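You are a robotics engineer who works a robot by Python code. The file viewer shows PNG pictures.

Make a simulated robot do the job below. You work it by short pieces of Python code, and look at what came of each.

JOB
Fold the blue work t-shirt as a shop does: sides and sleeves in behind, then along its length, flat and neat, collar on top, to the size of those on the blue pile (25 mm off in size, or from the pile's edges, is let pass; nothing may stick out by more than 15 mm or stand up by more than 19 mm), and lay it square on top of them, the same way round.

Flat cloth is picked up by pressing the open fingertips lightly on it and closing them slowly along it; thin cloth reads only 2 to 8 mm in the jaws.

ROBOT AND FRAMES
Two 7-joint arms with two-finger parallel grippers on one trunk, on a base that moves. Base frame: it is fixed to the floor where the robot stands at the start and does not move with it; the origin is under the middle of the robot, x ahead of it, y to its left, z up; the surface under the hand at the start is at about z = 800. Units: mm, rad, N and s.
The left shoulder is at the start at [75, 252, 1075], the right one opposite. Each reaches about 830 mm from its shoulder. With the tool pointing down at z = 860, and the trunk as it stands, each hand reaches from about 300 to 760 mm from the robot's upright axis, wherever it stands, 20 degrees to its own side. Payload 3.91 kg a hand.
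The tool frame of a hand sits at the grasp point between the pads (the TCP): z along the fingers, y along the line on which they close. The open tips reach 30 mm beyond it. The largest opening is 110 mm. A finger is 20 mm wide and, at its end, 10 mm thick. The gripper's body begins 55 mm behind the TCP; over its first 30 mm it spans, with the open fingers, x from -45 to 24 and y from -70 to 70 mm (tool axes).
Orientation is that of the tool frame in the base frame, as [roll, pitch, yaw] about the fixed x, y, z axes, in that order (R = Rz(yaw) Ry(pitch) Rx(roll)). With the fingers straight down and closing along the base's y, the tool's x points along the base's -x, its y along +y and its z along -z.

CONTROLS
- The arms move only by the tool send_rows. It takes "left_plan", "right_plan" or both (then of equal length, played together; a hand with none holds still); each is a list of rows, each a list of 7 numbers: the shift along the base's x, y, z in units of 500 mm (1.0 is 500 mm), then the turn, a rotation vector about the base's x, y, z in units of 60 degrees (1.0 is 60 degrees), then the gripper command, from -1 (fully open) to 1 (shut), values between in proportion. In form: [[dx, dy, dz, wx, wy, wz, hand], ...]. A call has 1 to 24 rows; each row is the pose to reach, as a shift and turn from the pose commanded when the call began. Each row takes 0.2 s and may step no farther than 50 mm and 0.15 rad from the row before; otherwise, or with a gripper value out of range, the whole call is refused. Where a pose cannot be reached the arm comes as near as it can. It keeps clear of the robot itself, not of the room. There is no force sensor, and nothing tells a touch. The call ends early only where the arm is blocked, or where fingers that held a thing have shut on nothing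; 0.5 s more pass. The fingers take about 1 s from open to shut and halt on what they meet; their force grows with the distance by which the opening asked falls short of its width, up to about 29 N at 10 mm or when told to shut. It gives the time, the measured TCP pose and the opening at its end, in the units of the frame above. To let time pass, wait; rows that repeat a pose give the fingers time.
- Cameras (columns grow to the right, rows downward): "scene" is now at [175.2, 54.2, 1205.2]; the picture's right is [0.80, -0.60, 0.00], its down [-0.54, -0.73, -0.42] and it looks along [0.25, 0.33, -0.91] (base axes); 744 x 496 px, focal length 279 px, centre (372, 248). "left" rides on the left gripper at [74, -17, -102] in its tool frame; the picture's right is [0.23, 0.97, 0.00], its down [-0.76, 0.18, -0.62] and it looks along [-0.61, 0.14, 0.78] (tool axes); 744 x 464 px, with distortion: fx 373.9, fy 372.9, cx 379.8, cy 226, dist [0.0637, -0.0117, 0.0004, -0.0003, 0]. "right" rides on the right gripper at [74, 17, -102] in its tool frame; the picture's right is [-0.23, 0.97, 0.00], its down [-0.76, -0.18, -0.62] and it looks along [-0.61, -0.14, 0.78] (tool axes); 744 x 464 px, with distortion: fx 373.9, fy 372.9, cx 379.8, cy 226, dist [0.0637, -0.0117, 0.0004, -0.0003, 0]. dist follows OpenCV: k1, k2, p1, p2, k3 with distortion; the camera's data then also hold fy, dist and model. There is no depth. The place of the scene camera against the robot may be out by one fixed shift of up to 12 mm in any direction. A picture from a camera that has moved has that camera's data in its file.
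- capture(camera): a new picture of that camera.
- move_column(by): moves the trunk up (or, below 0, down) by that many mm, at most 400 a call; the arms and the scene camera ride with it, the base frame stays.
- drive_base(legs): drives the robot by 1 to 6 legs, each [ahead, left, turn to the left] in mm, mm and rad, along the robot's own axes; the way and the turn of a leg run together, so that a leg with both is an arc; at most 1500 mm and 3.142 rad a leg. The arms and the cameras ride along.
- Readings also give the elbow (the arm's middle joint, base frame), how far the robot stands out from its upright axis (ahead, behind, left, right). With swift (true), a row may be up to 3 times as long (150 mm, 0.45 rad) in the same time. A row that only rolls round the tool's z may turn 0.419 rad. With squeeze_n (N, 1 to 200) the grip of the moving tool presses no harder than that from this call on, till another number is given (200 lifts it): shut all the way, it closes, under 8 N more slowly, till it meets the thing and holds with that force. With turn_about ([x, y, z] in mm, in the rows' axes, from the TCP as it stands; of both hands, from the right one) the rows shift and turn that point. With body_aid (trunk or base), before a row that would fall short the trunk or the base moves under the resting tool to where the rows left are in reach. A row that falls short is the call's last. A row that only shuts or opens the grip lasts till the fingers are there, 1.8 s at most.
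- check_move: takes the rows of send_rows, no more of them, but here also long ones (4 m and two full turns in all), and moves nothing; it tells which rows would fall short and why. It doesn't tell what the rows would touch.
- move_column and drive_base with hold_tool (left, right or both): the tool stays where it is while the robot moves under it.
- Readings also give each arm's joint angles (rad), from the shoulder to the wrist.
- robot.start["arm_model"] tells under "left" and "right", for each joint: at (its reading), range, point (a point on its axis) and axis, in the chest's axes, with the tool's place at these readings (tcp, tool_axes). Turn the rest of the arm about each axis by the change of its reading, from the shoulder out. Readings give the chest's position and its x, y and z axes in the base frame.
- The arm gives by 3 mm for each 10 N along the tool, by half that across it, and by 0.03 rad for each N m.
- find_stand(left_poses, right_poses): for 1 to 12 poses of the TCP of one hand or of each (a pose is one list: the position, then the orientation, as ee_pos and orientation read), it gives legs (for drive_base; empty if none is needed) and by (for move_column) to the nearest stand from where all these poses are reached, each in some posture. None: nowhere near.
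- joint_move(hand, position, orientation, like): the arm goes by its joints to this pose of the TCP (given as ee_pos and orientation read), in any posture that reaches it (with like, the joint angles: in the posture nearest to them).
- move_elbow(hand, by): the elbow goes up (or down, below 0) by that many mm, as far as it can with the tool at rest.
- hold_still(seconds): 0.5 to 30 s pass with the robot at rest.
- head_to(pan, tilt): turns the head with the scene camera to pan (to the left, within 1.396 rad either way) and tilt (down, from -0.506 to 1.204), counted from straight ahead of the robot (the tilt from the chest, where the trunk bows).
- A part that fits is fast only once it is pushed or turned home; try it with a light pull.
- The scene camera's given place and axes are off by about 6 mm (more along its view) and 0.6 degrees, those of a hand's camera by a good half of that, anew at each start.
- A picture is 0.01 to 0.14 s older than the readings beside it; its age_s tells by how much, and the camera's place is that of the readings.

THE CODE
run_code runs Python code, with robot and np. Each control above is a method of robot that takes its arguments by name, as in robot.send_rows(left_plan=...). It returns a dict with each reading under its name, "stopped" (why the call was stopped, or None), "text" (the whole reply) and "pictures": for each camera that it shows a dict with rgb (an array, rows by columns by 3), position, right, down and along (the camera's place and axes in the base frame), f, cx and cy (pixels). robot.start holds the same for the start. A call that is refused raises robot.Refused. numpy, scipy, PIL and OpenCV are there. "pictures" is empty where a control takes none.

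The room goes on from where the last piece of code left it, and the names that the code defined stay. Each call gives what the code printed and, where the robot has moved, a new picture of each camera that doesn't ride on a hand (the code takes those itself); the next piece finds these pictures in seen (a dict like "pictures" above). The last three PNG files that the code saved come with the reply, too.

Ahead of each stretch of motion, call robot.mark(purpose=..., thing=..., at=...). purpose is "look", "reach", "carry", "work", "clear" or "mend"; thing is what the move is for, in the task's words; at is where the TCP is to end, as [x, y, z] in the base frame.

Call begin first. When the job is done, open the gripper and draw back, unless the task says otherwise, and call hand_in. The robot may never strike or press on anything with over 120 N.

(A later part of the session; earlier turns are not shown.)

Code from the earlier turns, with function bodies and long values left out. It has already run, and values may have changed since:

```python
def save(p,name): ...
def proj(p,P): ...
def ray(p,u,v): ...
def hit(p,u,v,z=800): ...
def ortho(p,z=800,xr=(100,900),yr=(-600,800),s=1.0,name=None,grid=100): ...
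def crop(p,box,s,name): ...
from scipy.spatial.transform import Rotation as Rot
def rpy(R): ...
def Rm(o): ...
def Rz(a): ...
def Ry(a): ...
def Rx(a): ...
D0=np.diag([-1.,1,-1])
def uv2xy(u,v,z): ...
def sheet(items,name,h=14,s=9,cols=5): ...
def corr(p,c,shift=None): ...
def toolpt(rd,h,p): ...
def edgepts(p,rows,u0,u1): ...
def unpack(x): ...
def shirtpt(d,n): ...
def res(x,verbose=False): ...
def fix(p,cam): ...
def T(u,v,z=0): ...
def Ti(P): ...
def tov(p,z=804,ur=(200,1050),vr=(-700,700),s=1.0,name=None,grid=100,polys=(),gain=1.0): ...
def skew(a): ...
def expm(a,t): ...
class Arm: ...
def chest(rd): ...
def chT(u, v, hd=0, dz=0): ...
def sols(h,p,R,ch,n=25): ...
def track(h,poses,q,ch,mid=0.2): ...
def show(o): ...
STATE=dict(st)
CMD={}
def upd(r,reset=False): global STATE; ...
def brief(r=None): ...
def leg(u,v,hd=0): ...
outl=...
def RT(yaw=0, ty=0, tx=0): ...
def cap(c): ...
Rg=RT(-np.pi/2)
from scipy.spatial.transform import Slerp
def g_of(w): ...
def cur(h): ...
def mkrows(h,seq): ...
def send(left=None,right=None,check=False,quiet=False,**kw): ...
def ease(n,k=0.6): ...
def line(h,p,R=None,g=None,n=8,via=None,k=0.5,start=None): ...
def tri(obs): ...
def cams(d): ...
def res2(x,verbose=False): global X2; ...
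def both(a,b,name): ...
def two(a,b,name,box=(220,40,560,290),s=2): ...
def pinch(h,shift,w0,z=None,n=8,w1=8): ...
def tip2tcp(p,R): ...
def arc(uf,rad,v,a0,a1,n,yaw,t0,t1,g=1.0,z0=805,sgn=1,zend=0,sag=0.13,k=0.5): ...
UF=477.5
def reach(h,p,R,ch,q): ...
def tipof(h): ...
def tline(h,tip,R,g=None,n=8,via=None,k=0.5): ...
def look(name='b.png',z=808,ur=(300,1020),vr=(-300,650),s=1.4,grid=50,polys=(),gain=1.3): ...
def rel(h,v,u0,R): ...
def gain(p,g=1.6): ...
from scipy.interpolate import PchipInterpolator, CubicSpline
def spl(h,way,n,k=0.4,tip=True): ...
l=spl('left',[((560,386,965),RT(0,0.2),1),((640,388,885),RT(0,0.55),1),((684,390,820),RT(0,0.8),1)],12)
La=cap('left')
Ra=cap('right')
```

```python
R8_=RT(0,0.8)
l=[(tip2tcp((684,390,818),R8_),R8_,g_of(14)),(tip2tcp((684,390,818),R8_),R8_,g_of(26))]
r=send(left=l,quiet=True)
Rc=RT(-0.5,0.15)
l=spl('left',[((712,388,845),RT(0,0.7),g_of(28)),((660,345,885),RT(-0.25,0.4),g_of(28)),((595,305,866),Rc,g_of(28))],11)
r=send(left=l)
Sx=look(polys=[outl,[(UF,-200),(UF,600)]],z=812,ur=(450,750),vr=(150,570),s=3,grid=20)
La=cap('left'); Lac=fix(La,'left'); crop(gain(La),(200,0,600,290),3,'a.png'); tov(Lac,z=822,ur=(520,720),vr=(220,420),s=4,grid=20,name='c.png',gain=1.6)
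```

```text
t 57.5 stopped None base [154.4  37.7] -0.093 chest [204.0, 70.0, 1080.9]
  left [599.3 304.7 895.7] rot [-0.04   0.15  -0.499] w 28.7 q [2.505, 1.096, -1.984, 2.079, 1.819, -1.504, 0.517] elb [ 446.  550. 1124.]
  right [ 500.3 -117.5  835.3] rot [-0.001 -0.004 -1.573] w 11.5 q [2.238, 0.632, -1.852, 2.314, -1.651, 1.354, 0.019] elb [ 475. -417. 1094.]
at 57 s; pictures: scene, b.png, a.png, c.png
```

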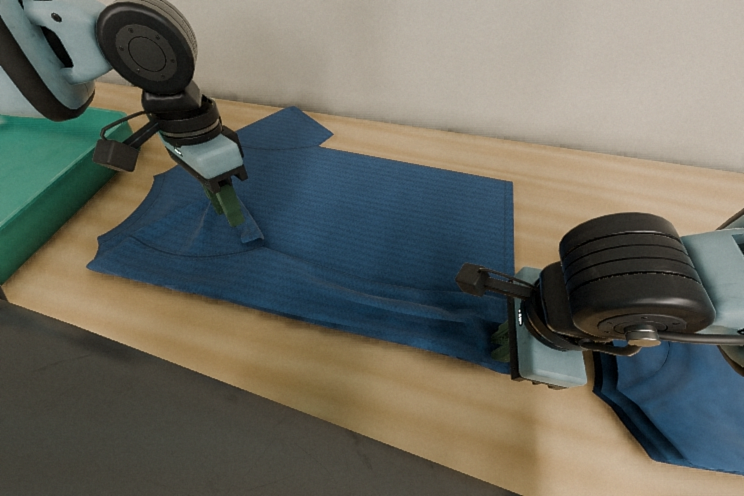

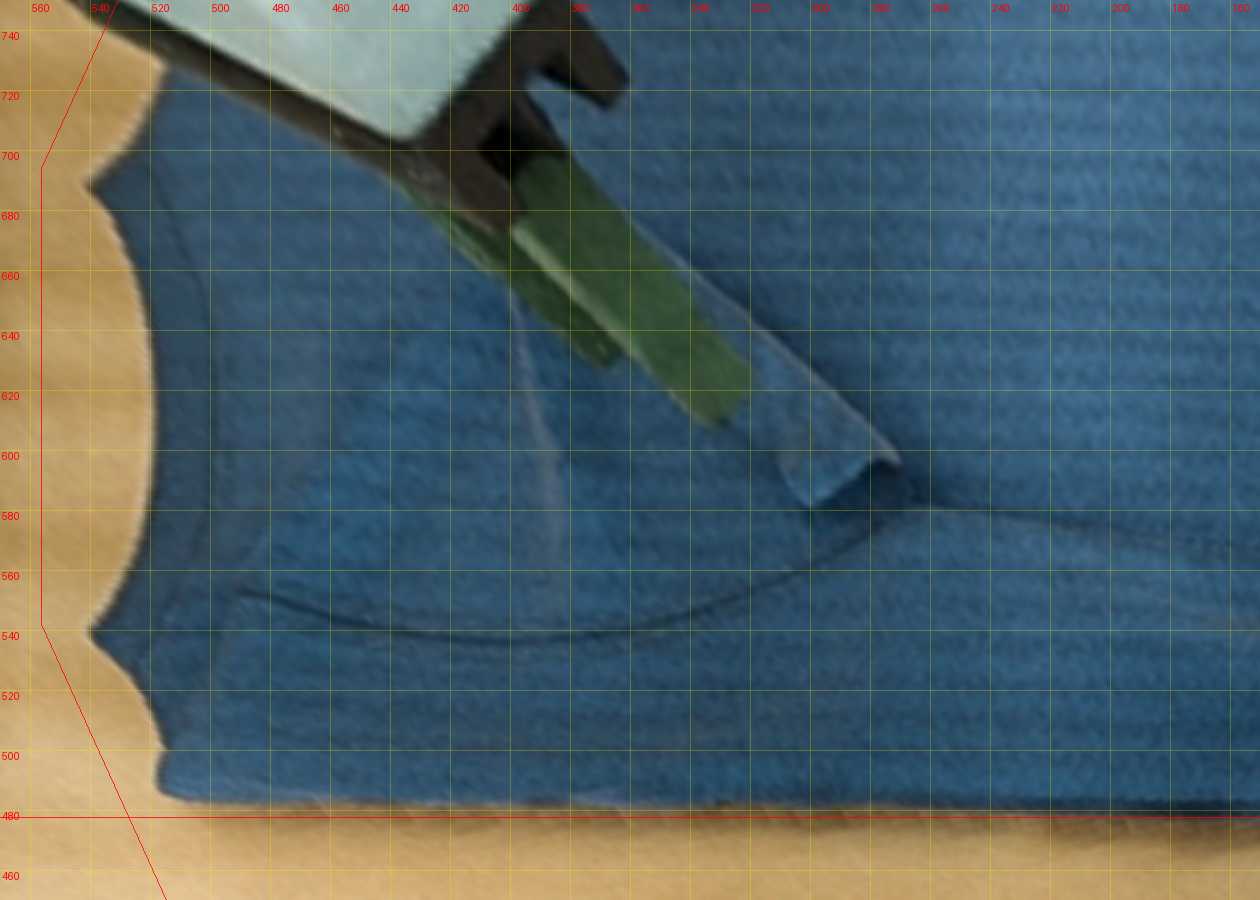

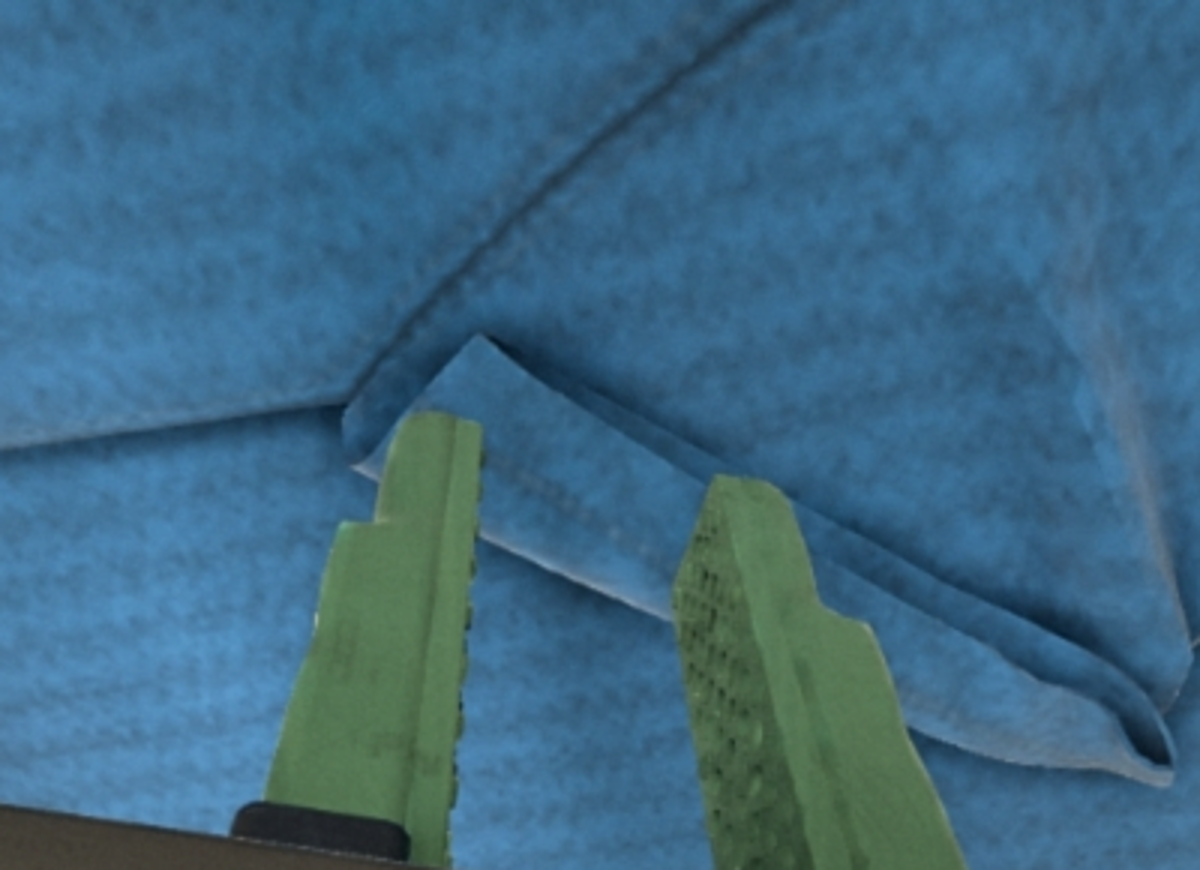

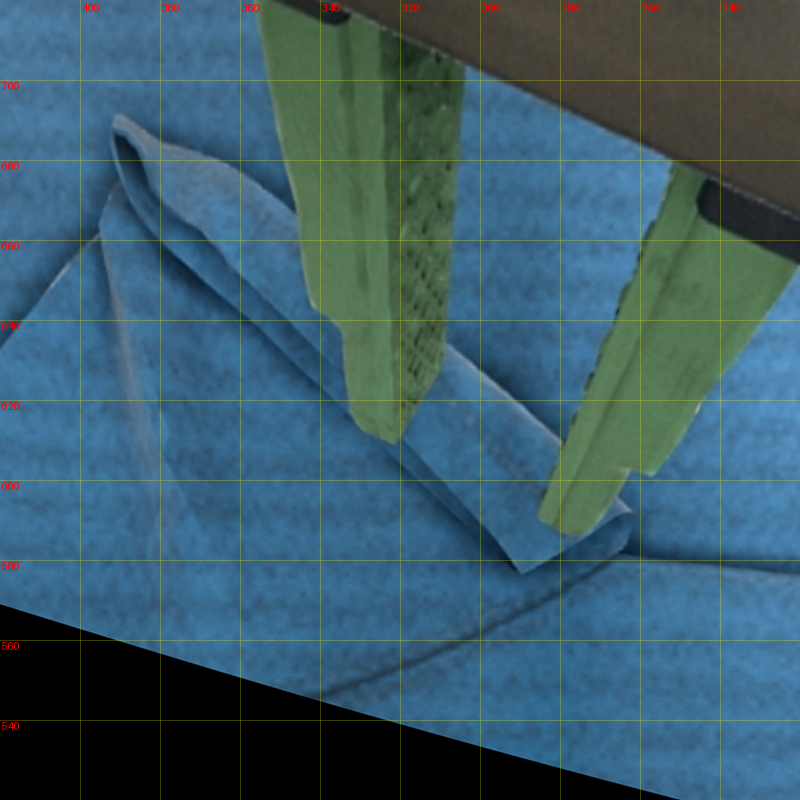

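```python
uvs=proj(Sx,T(581,300,812))
print(tri([(Lac,360.3,111.6),(Sx,*uvs)]), tri([(Lac,317,155),(Sx,*proj(Sx,T(596,270,812)))]))
def RTy(yaw,pitch): # yaw, then pitch about the closing axis
    return Rz(yaw)@Ry(pitch)@D0
cpt,_=tri([(Lac,360.3,111.6),(Sx,*uvs)])
nrm=np.array([0.79,-0.61,0]); alg=np.array([0.61,0.79,0])
gp=cpt+7*nrm+2*alg; gp[2]=816; print(gp)
Rc=RTy(-0.66,0.0)
r=send(left=tline('left',gp,Rc,g_of(34),n=6))
La2=cap('left'); crop(gain(La2),(200,0,600,290),3,'a.png')
```

```text
(array([575.4, 291.1, 824.8]), [array([ 0.3, -2.8]), array([ 0.5, -0.6])]) (array([590.7, 263.2, 823.3]), [array([ 0.1, -2.2]), array([ 0.4, -0.6])])
[582.15 288.41 816.  ]
t 59.5 stopped None base [154.4  37.7] -0.093 chest [203.9, 70.1, 1080.9]
  left [581.8 288.7 845.9] rot [ 0.002  0.004 -0.66 ] w 31.8 q [2.407, 1.121, -2.016, 2.248, 1.548, -1.349, 0.532] elb [ 444.  555. 1105.]
  right [ 500.2 -117.5  835.3] rot [-0.001 -0.004 -1.573] w 11.5 q [2.238, 0.632, -1.852, 2.314, -1.651, 1.356, 0.019] elb [ 475. -417. 1094.]
at 60 s; pictures: scene, a.png
```

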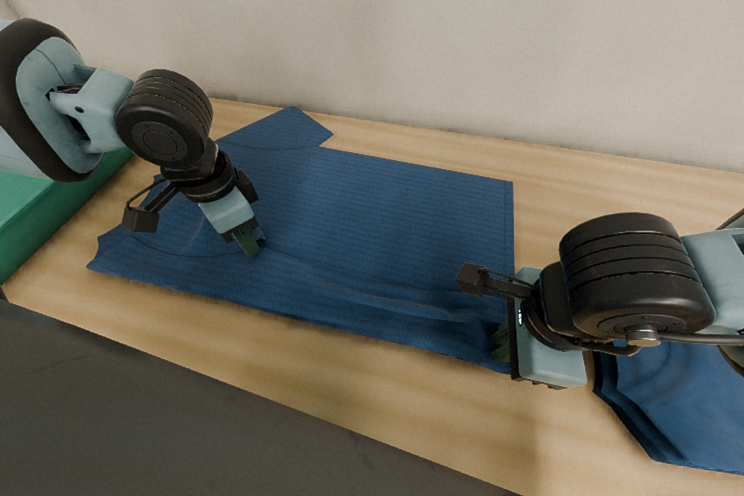

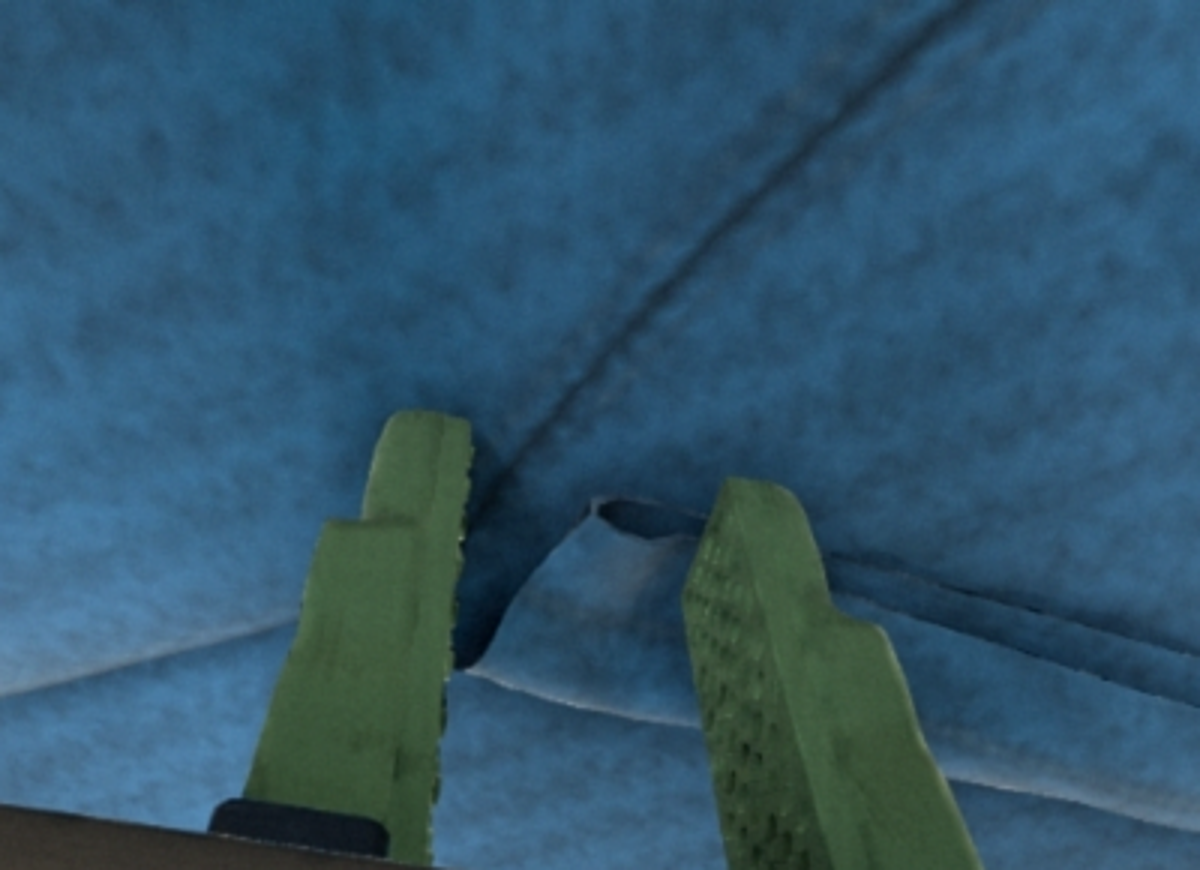

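```python
r=send(left=pinch('left',(0,0),32,n=4))
if 0.6<r['left_grip_width']<7:
    r=send(left=tline('left',(624,253,820),RTy(-0.66,0.8),n=8,via=(606,268,875)))
La2=cap('left'); save(gain(La2),'a.png')
Sx=look(polys=[outl,[(UF,-200),(UF,600)]],z=812,ur=(450,750),vr=(150,570),s=3,grid=20)
```

```text
t 67.3 stopped None base [154.4  37.7] -0.093 chest [203.9, 70.1, 1080.9]
  left [581.7 288.3 846. ] rot [ 0.001  0.002 -0.66 ] w 2.1 q [2.407, 1.121, -2.016, 2.248, 1.548, -1.349, 0.534] elb [ 444.  555. 1105.]
  right [ 500.2 -117.5  835.3] rot [-0.001 -0.004 -1.573] w 11.5 q [2.238, 0.632, -1.852, 2.314, -1.651, 1.356, 0.019] elb [ 475. -417. 1094.]
t 69.3 stopped None base [154.3  37.6] -0.093 chest [203.9, 70.0, 1081.6]
  left [641.  239.9 840.5] rot [ 0.264  0.779 -0.626] w 2.1 q [2.26, 0.447, -2.1, 1.431, 2.03, -1.897, 0.318] elb [ 572.  375. 1098.]
  right [ 500.2 -117.5  835.3] rot [-0.001 -0.004 -1.573] w 11.5 q [2.236, 0.632, -1.852, 2.314, -1.653, 1.354, 0.019] elb [ 475. -417. 1094.]
at 70 s; pictures: scene, a.png, b.png
```

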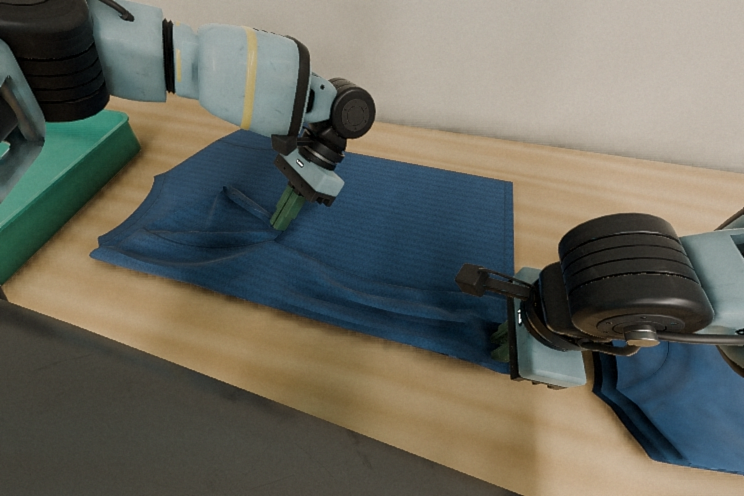

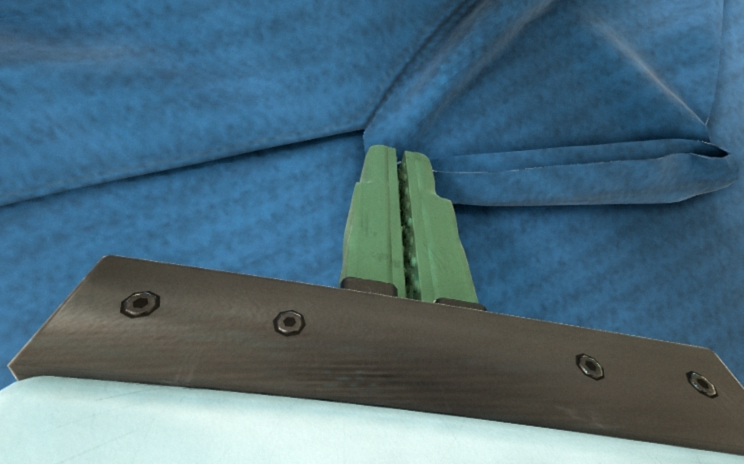

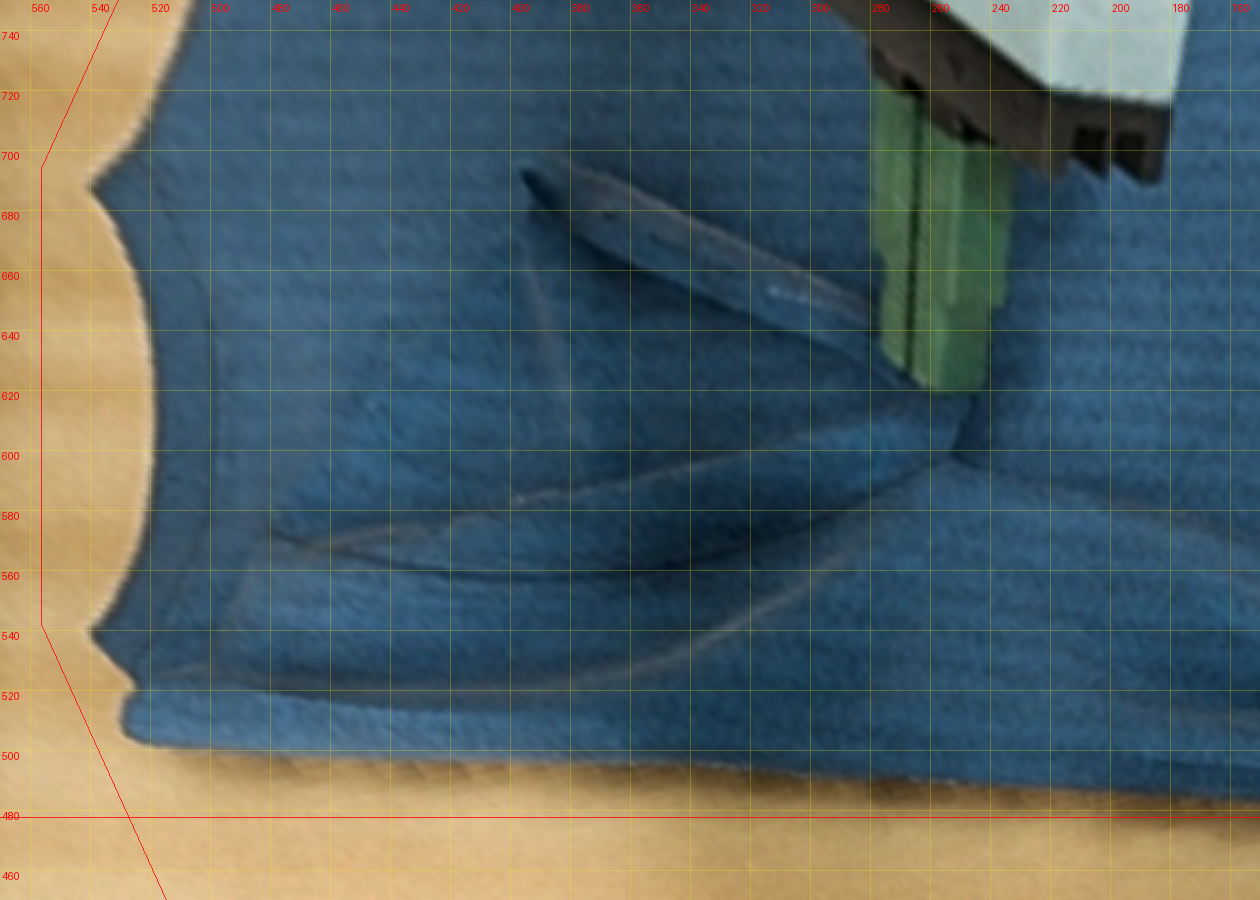

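```python
Rr_=RTy(-0.66,0.8)
r=send(left=[(tip2tcp((623,254,817),Rr_),Rr_,g_of(14)),(tip2tcp((623,254,817),Rr_),Rr_,g_of(26))],quiet=True)
Rc=RTy(0,0.0)
l=spl('left',[((642,242,845),RTy(-0.6,0.7),g_of(28)),((670,320,875),RTy(-0.3,0.3),g_of(28)),((690,386,862),Rc,g_of(28))],11)
r=send(left=l)
Sx=look(polys=[outl,[(UF,-200),(UF,600)]],z=812,ur=(450,750),vr=(150,570),s=3,grid=20)
La=cap('left'); Lac=fix(La,'left'); crop(gain(La),(150,0,600,290),3,'a.png')
```

```text
t 73.2 stopped None base [154.4  37.7] -0.093 chest [203.9, 70.0, 1081.4]
  left [689.5 386.1 892.1] rot [ 0.001  0.003 -0.003] w 29.0 q [2.522, 1.129, -2.049, 1.782, 1.712, -1.428, 0.688] elb [ 436.  558. 1122.]
  right [ 500.3 -117.6  835.2] rot [ 0.    -0.005 -1.573] w 11.5 q [2.238, 0.632, -1.852, 2.314, -1.653, 1.354, 0.019] elb [ 475. -417. 1094.]
at 73 s; pictures: scene, b.png, a.png
```

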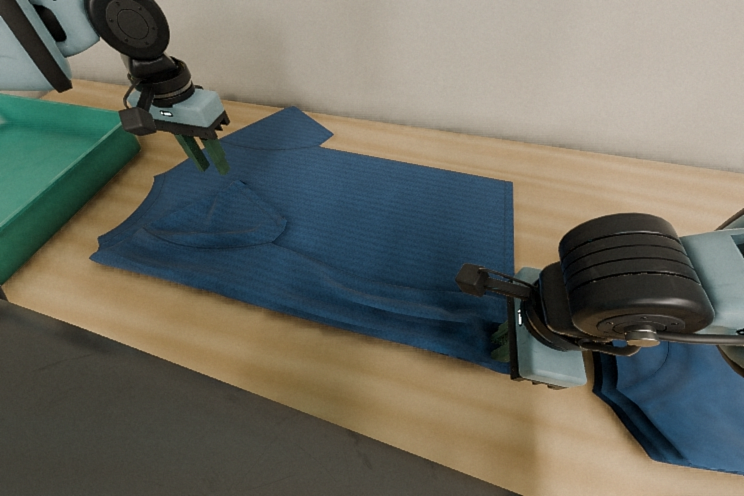

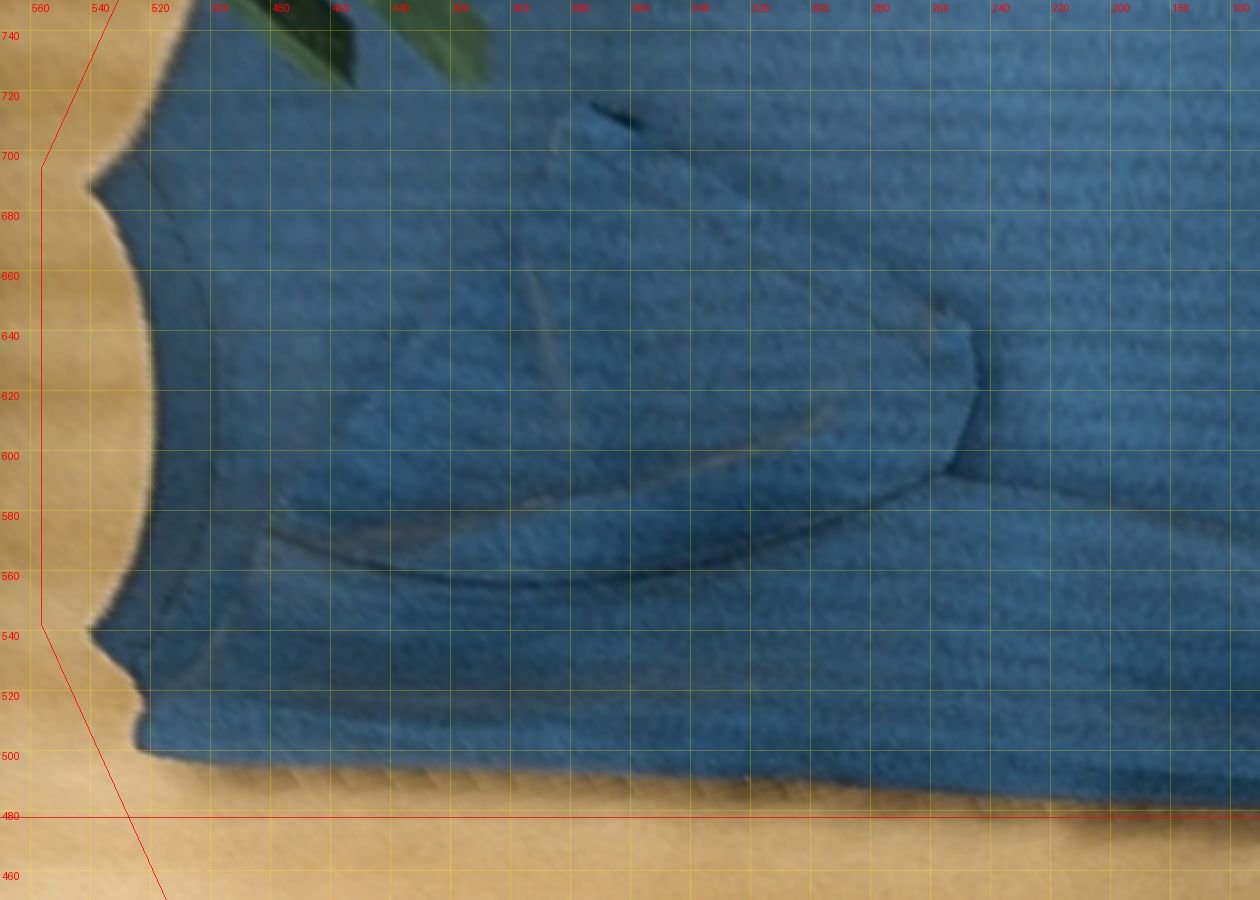

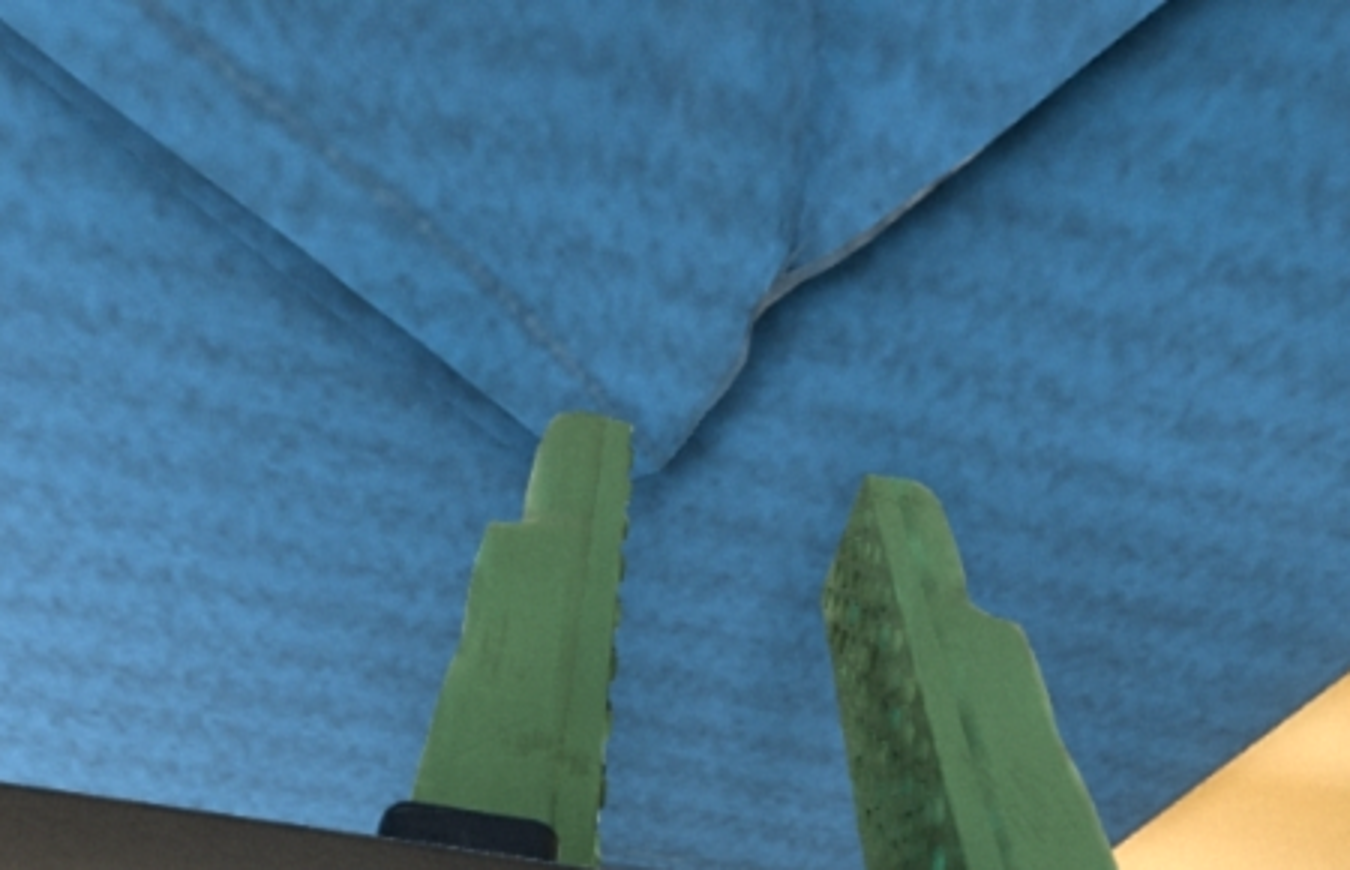

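```python
robot.mark(purpose="reach",thing="near fold of the blue t-shirt, to draw the shirt within reach",at=list(T(522,425,836)))
r=send(left=line('left',(522,425,835.5),RTy(0,0),g_of(30),n=9,via=(540,420,900)))
La=cap('left'); save(gain(La),'a.png')
```

```text
t 75.2 stopped None base [154.4  37.7] -0.093 chest [203.7, 69.7, 1081.5]
  left [522.7 424.6 837.7] rot [ 0.005 -0.002 -0.003] w 29.0 q [2.454, 1.665, -2.042, 2.334, 1.445, -1.492, 0.77] elb [ 283.  616. 1056.]
  right [ 500.1 -117.8  835.3] rot [ 0.001 -0.004 -1.573] w 11.5 q [2.236, 0.632, -1.852, 2.314, -1.653, 1.354, 0.019] elb [ 475. -417. 1094.]
at 75 s; pictures: scene, a.png
```

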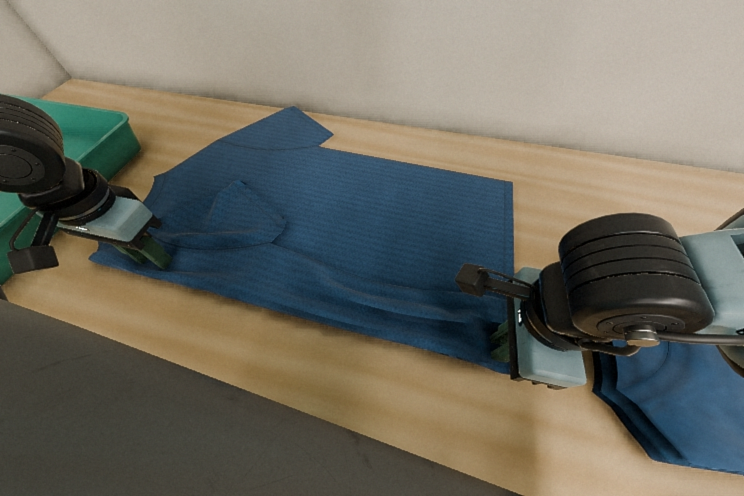

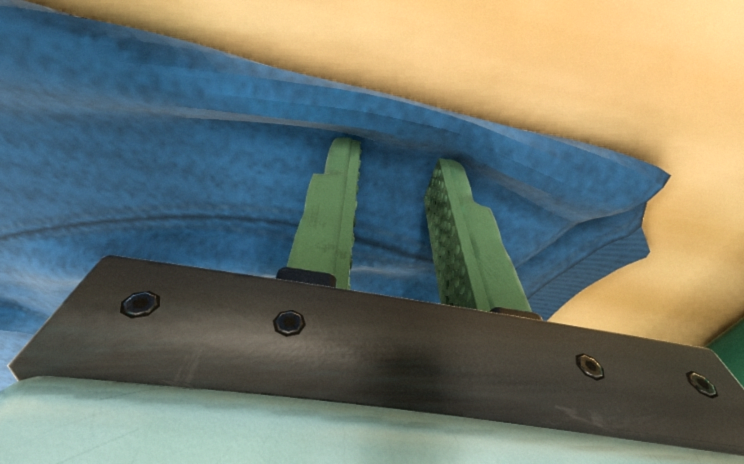

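```python
robot.mark(purpose="work",thing="slide the blue t-shirt nearer",at=list(T(422,425,836)))
zl,zr=CMD['left'][0][2],CMD['right'][0][2]
r=robot.drive_base(legs=[leg(54,38,-0.093)]); upd(r,True); brief()
CMD['left'][0][2]=zl; CMD['right'][0][2]=zr
Sx=look(z=806,ur=(260,1000),vr=(-300,650))
```

```text
t 79.3 stopped None base [58.7 39.4] -0.09 chest [107.8, 53.4, 1081.3]
  left [424.7 424.7 837.5] rot [ 0.005 -0.    -0.003] w 29.0 q [2.454, 1.665, -2.042, 2.335, 1.445, -1.492, 0.77] elb [ 186.  616. 1056.]
  right [ 402.1 -117.9  835. ] rot [-0.001 -0.004 -1.573] w 11.5 q [2.238, 0.632, -1.854, 2.314, -1.651, 1.356, 0.019] elb [ 377. -416. 1094.]
at 79 s; pictures: scene, b.png
```

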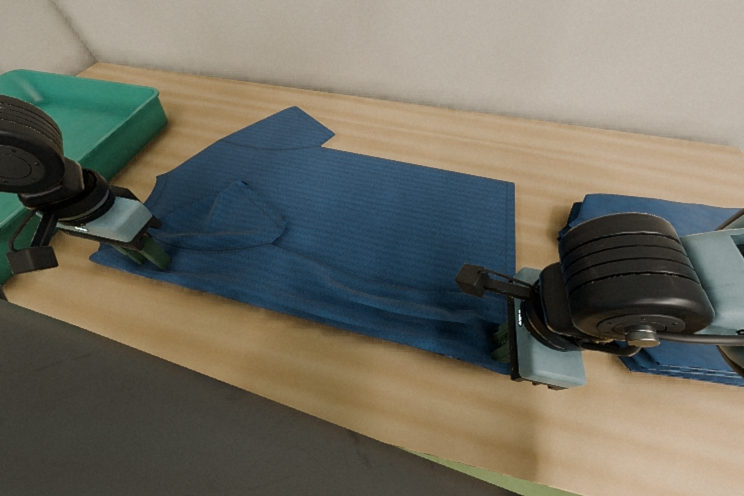

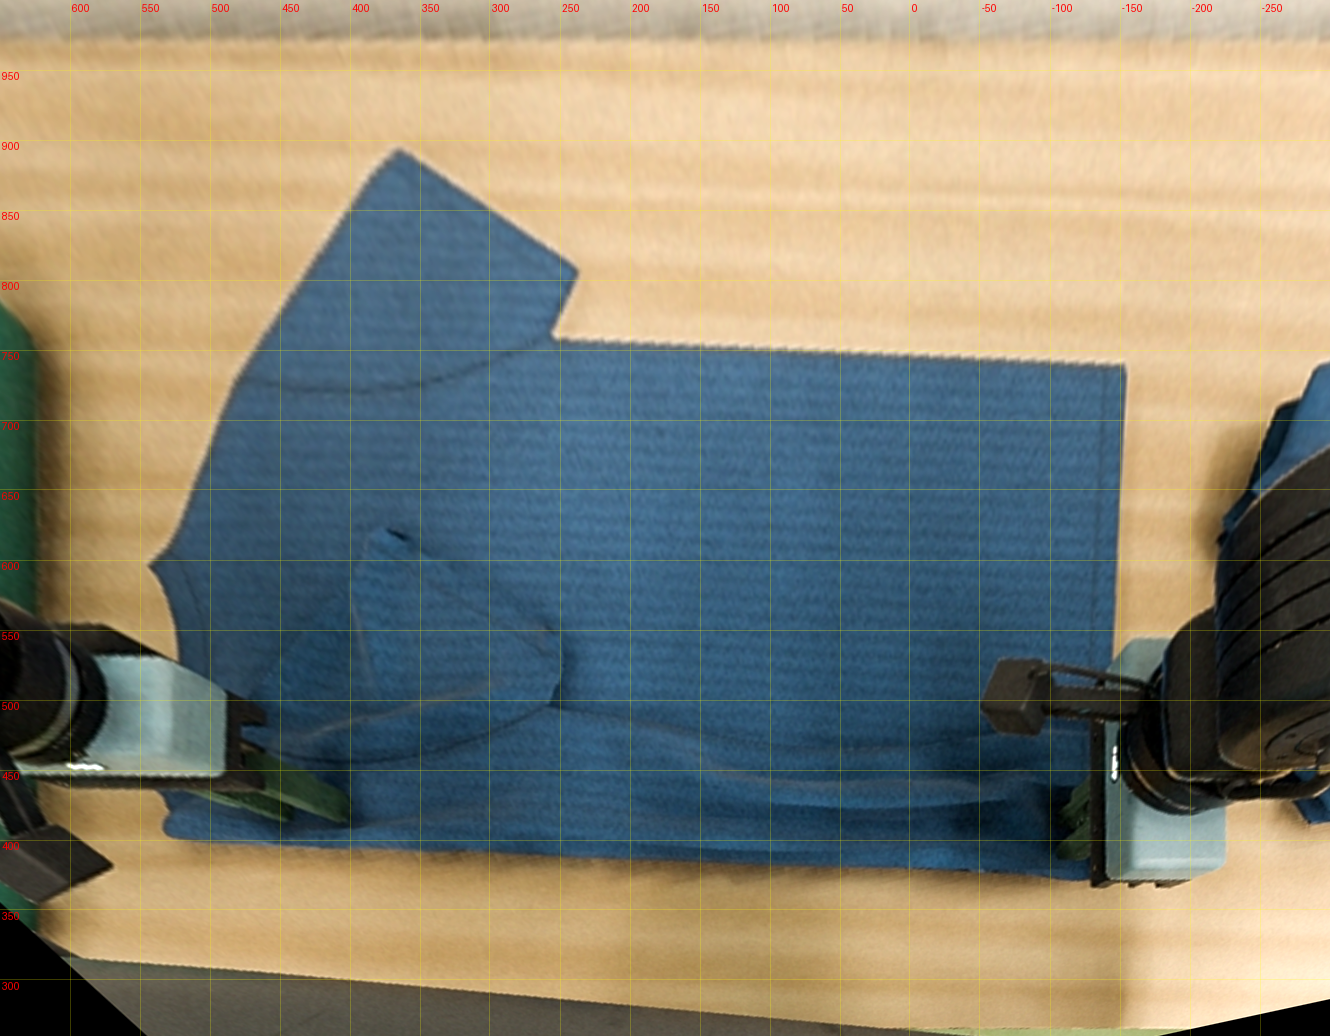

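```python
SK=-0.043
RL=RTy(SK,-0.6); RR=RT(-np.pi/2+SK)
robot.mark(purpose="reach",thing="far sleeve and far hem corner of the blue t-shirt",at=list(T(863,362,834)))
pl=tipof('left'); pr=tipof('right')
l=spl('left',[(pl+[2,0,25],RTy(0,0),g_of(30)),((640,395,885),RTy(SK,-0.3),g_of(30)),((850,364,860),RL,g_of(30)),((876,362,828),RL,g_of(30))],17)
rr=spl('right',[(pr+[2,0,25],Rg,g_of(14)),((560,-128,870),RR,g_of(26)),((705,-138,850),RR,g_of(26)),((721,-139,820),RR,g_of(26))],17)
send(left=l,right=rr,check=True)
r=send(left=l,right=rr)
La=cap('left');Ra=cap('right'); Lac=fix(La,'left');Rac=fix(Ra,'right'); both(gain(La,1.3),gain(Ra,1.3),'a.png')
A=tov(Lac,z=805,ur=(820,920),vr=(310,410),s=6,grid=10,name='b.png',gain=1.3); B=tov(Rac,z=804,ur=(680,780),vr=(-190,-90),s=6,grid=10,name='c.png',gain=1.3)
```

```text
every row is in reach
t 83.3 stopped None base [58.8 39.4] -0.09 chest [107.8, 53.8, 1081.5]
  left [859.6 363.3 855.2] rot [-0.014 -0.595 -0.043] w 29.0 q [2.122, 0.634, -1.812, 0.862, 1.532, -0.819, 0.353] elb [ 455.  431. 1064.]
  right [ 720.8 -138.2  850.1] rot [ 0.003  0.    -1.611] w 24.5 q [2.135, 0.14, -1.742, 0.761, -1.438, 1.459, -1.009] elb [ 440. -265. 1070.]
at 83 s; pictures: scene, a.png, b.png, c.png
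```

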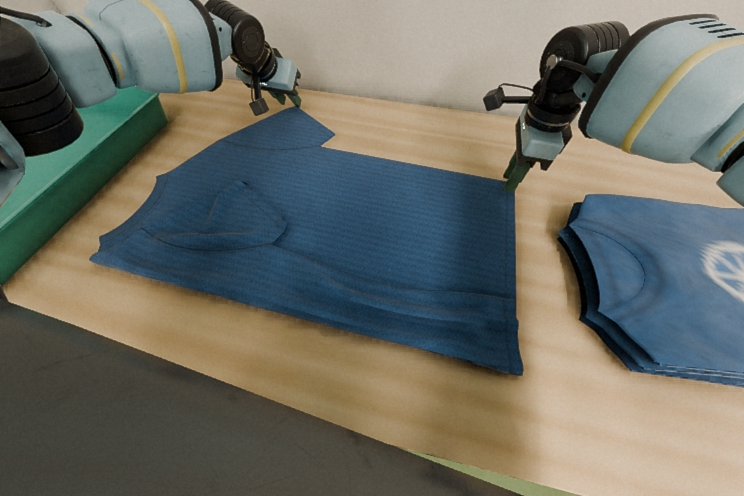

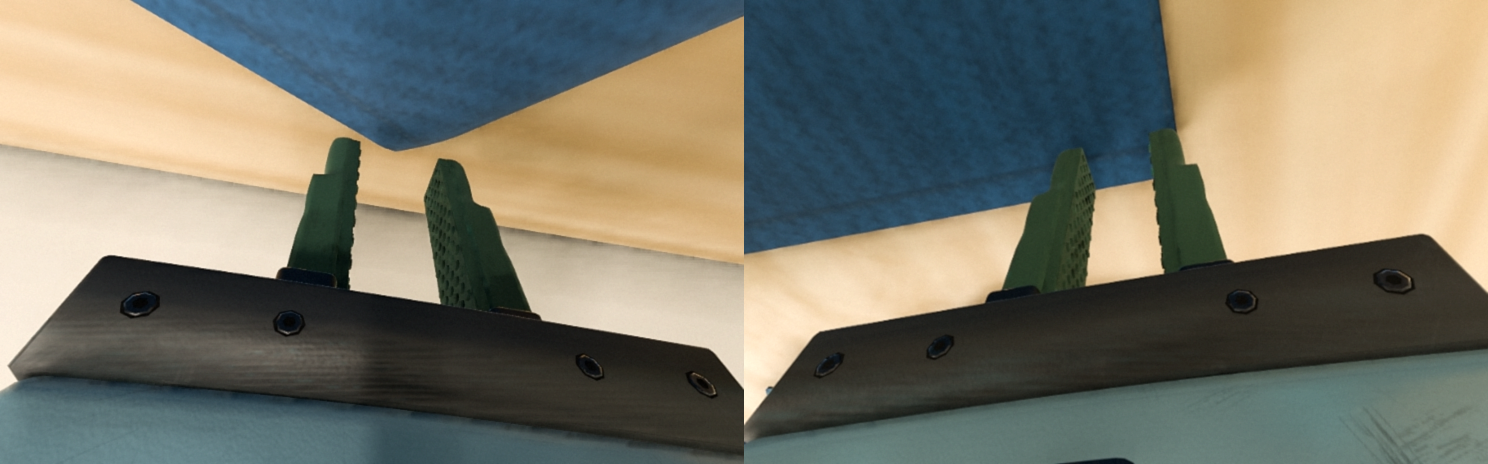

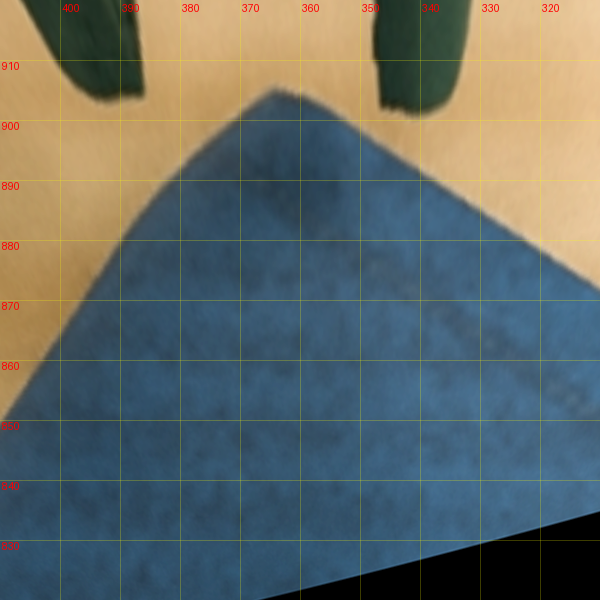

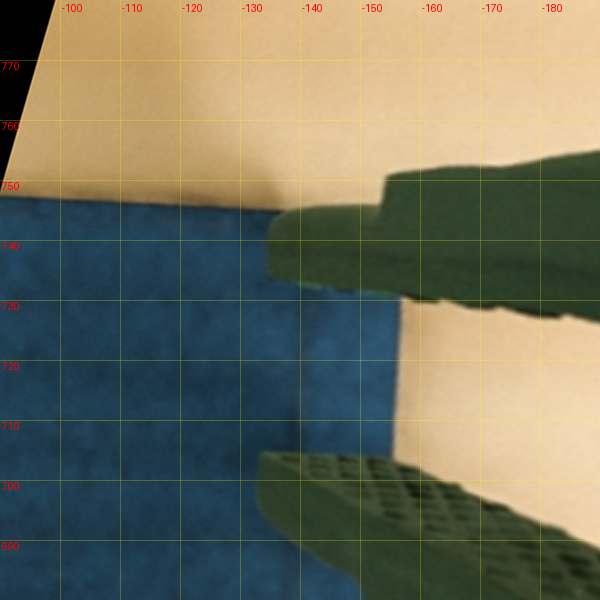

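```python
r=send(left=tline('left',(886,362,807),RL,n=4),right=line('right',(727,-143,830.5),n=4))
La=cap('left');Ra=cap('right'); two(gain(La,1.3),gain(Ra,1.3),'a.png')
print(Ti(toolpt(STATE,'left',(0,0,30))))
```

```text
t 84.3 stopped None base [58.7 39.4] -0.09 chest [106.2, 53.4, 1081.8]
  left [868.2 362.8 837.4] rot [-0.016 -0.597 -0.043] w 29.0 q [2.068, 0.574, -1.778, 0.74, 1.564, -0.796, 0.276] elb [ 463.  413. 1049.]
  right [ 726.3 -141.2  835.6] rot [-0.001  0.004 -1.613] w 24.8 q [2.103, 0.098, -1.744, 0.658, -1.44, 1.45, -1.066] elb [ 442. -252. 1059.]
[885.036 361.913 812.589]
at 84 s; pictures: scene, a.png
```

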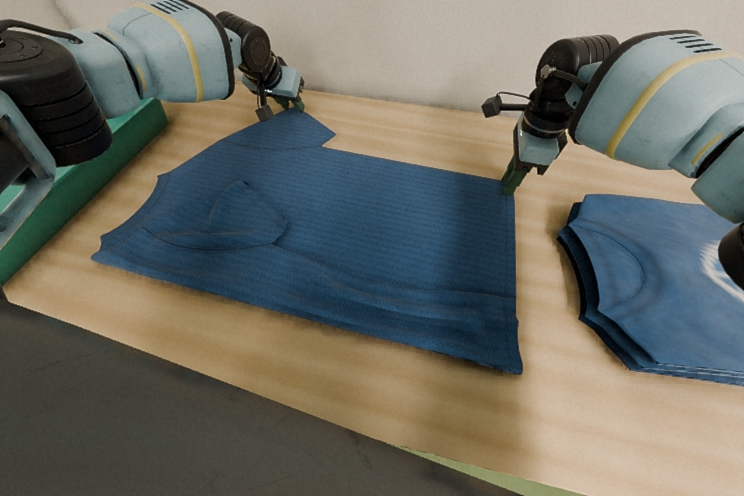

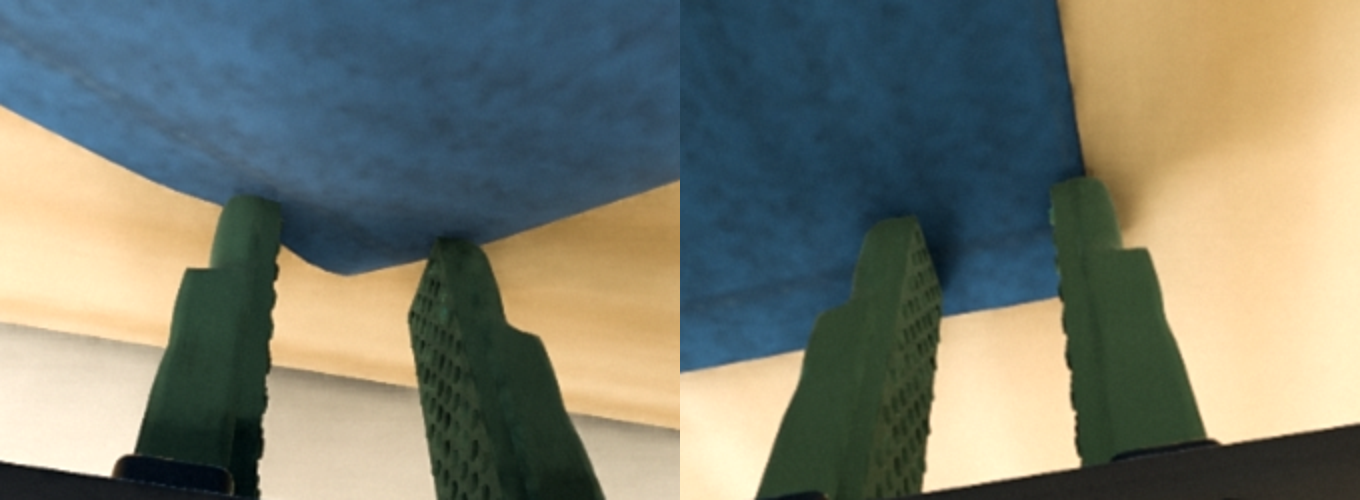

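```python
robot.mark(purpose="work",thing="fold the far side and sleeve of the blue t-shirt in",at=list(T(460,378,848)))
r=send(left=pinch('left',(0,0),29,z=cur('left')[0][2]+3,n=5),right=pinch('right',(-10,0),25,z=833,n=5))
La=cap('left');Ra=cap('right'); two(gain(La,1.3),gain(Ra,1.3),'a.png')
```

```text
t 86.1 stopped None base [58.8 39.4] -0.09 chest [107.5, 53.7, 1081.4]
  left [868.5 362.9 837.6] rot [-0.012 -0.601 -0.042] w 2.8 q [2.072, 0.581, -1.78, 0.756, 1.548, -0.794, 0.293] elb [ 462.  415. 1049.]
  right [ 717.3 -141.8  836.1] rot [ 0.001 -0.004 -1.613] w 0.0 q [2.115, 0.157, -1.751, 0.789, -1.452, 1.435, -0.995] elb [ 439. -271. 1063.]
at 86 s; pictures: scene, a.png
```

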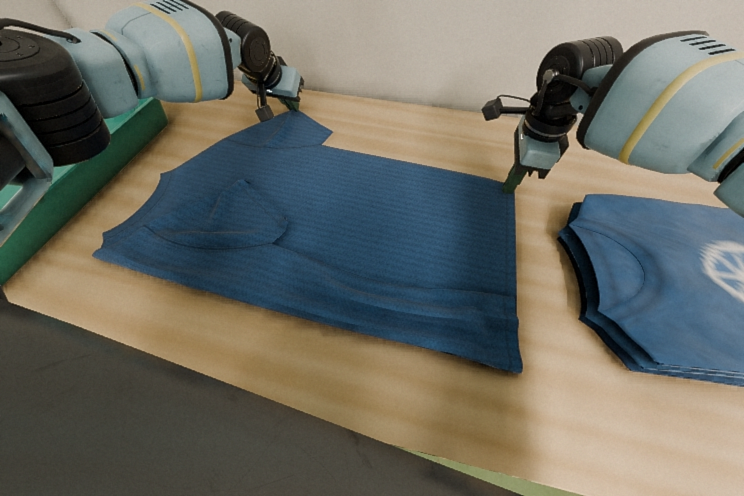

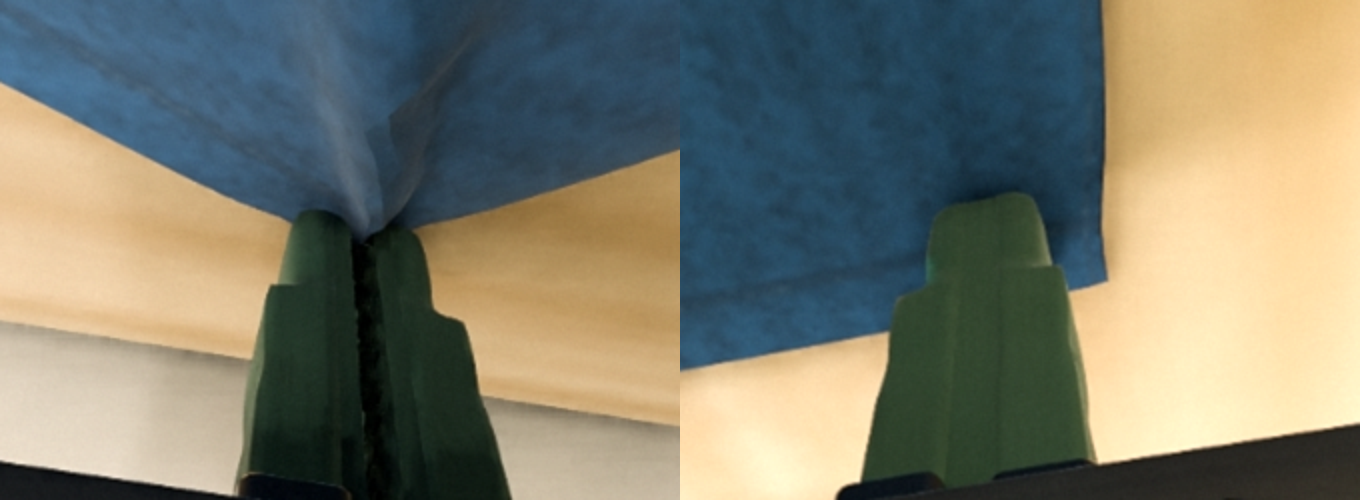

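```python
robot.mark(purpose="mend",thing="far hem corner of the blue t-shirt, gripped anew",at=list(T(704,-142,833)))
RR2=RT(-np.pi/2+SK,0.015)
rr=[(np.array([717,-142,843.]),RR,1.0),(np.array([718,-142,846.]),RR2,g_of(20)),(np.array([719,-142,846.]),RR2,g_of(36)),(np.array([719,-142,844.]),RR2,g_of(36)),(np.array([719,-142,838.]),RR2,g_of(36)),(np.array([719,-142,832.5]),RR2,g_of(36))]
r=send(right=rr)
Ra=cap('right')
r=send(right=pinch('right',(-15,0),36,n=7))
Rb=cap('right'); two(gain(Ra,1.3),gain(Rb,1.3),'a.png')
```

```text
t 87.7 stopped None base [58.8 39.4] -0.09 chest [107.4, 53.7, 1081.4]
  left [868.4 363.1 837.7] rot [-0.012 -0.601 -0.042] w 2.8 q [2.072, 0.581, -1.78, 0.756, 1.55, -0.794, 0.293] elb [ 462.  415. 1049.]
  right [ 718.9 -141.5  836. ] rot [-0.009  0.013 -1.613] w 36.0 q [2.108, 0.134, -1.742, 0.735, -1.443, 1.454, -1.026] elb [ 441. -263. 1061.]
t 89.9 stopped None base [58.8 39.4] -0.09 chest [107.4, 53.7, 1081.4]
  left [868.7 363.2 837.6] rot [-0.013 -0.599 -0.042] w 2.8 q [2.072, 0.579, -1.78, 0.75, 1.55, -0.794, 0.29] elb [ 462.  414. 1049.]
  right [ 704.3 -141.3  835.6] rot [-0.008  0.012 -1.611] w 4.2 q [2.121, 0.201, -1.747, 0.883, -1.452, 1.442, -0.946] elb [ 437. -285. 1064.]
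at 90 s; pictures: scene, a.png
```

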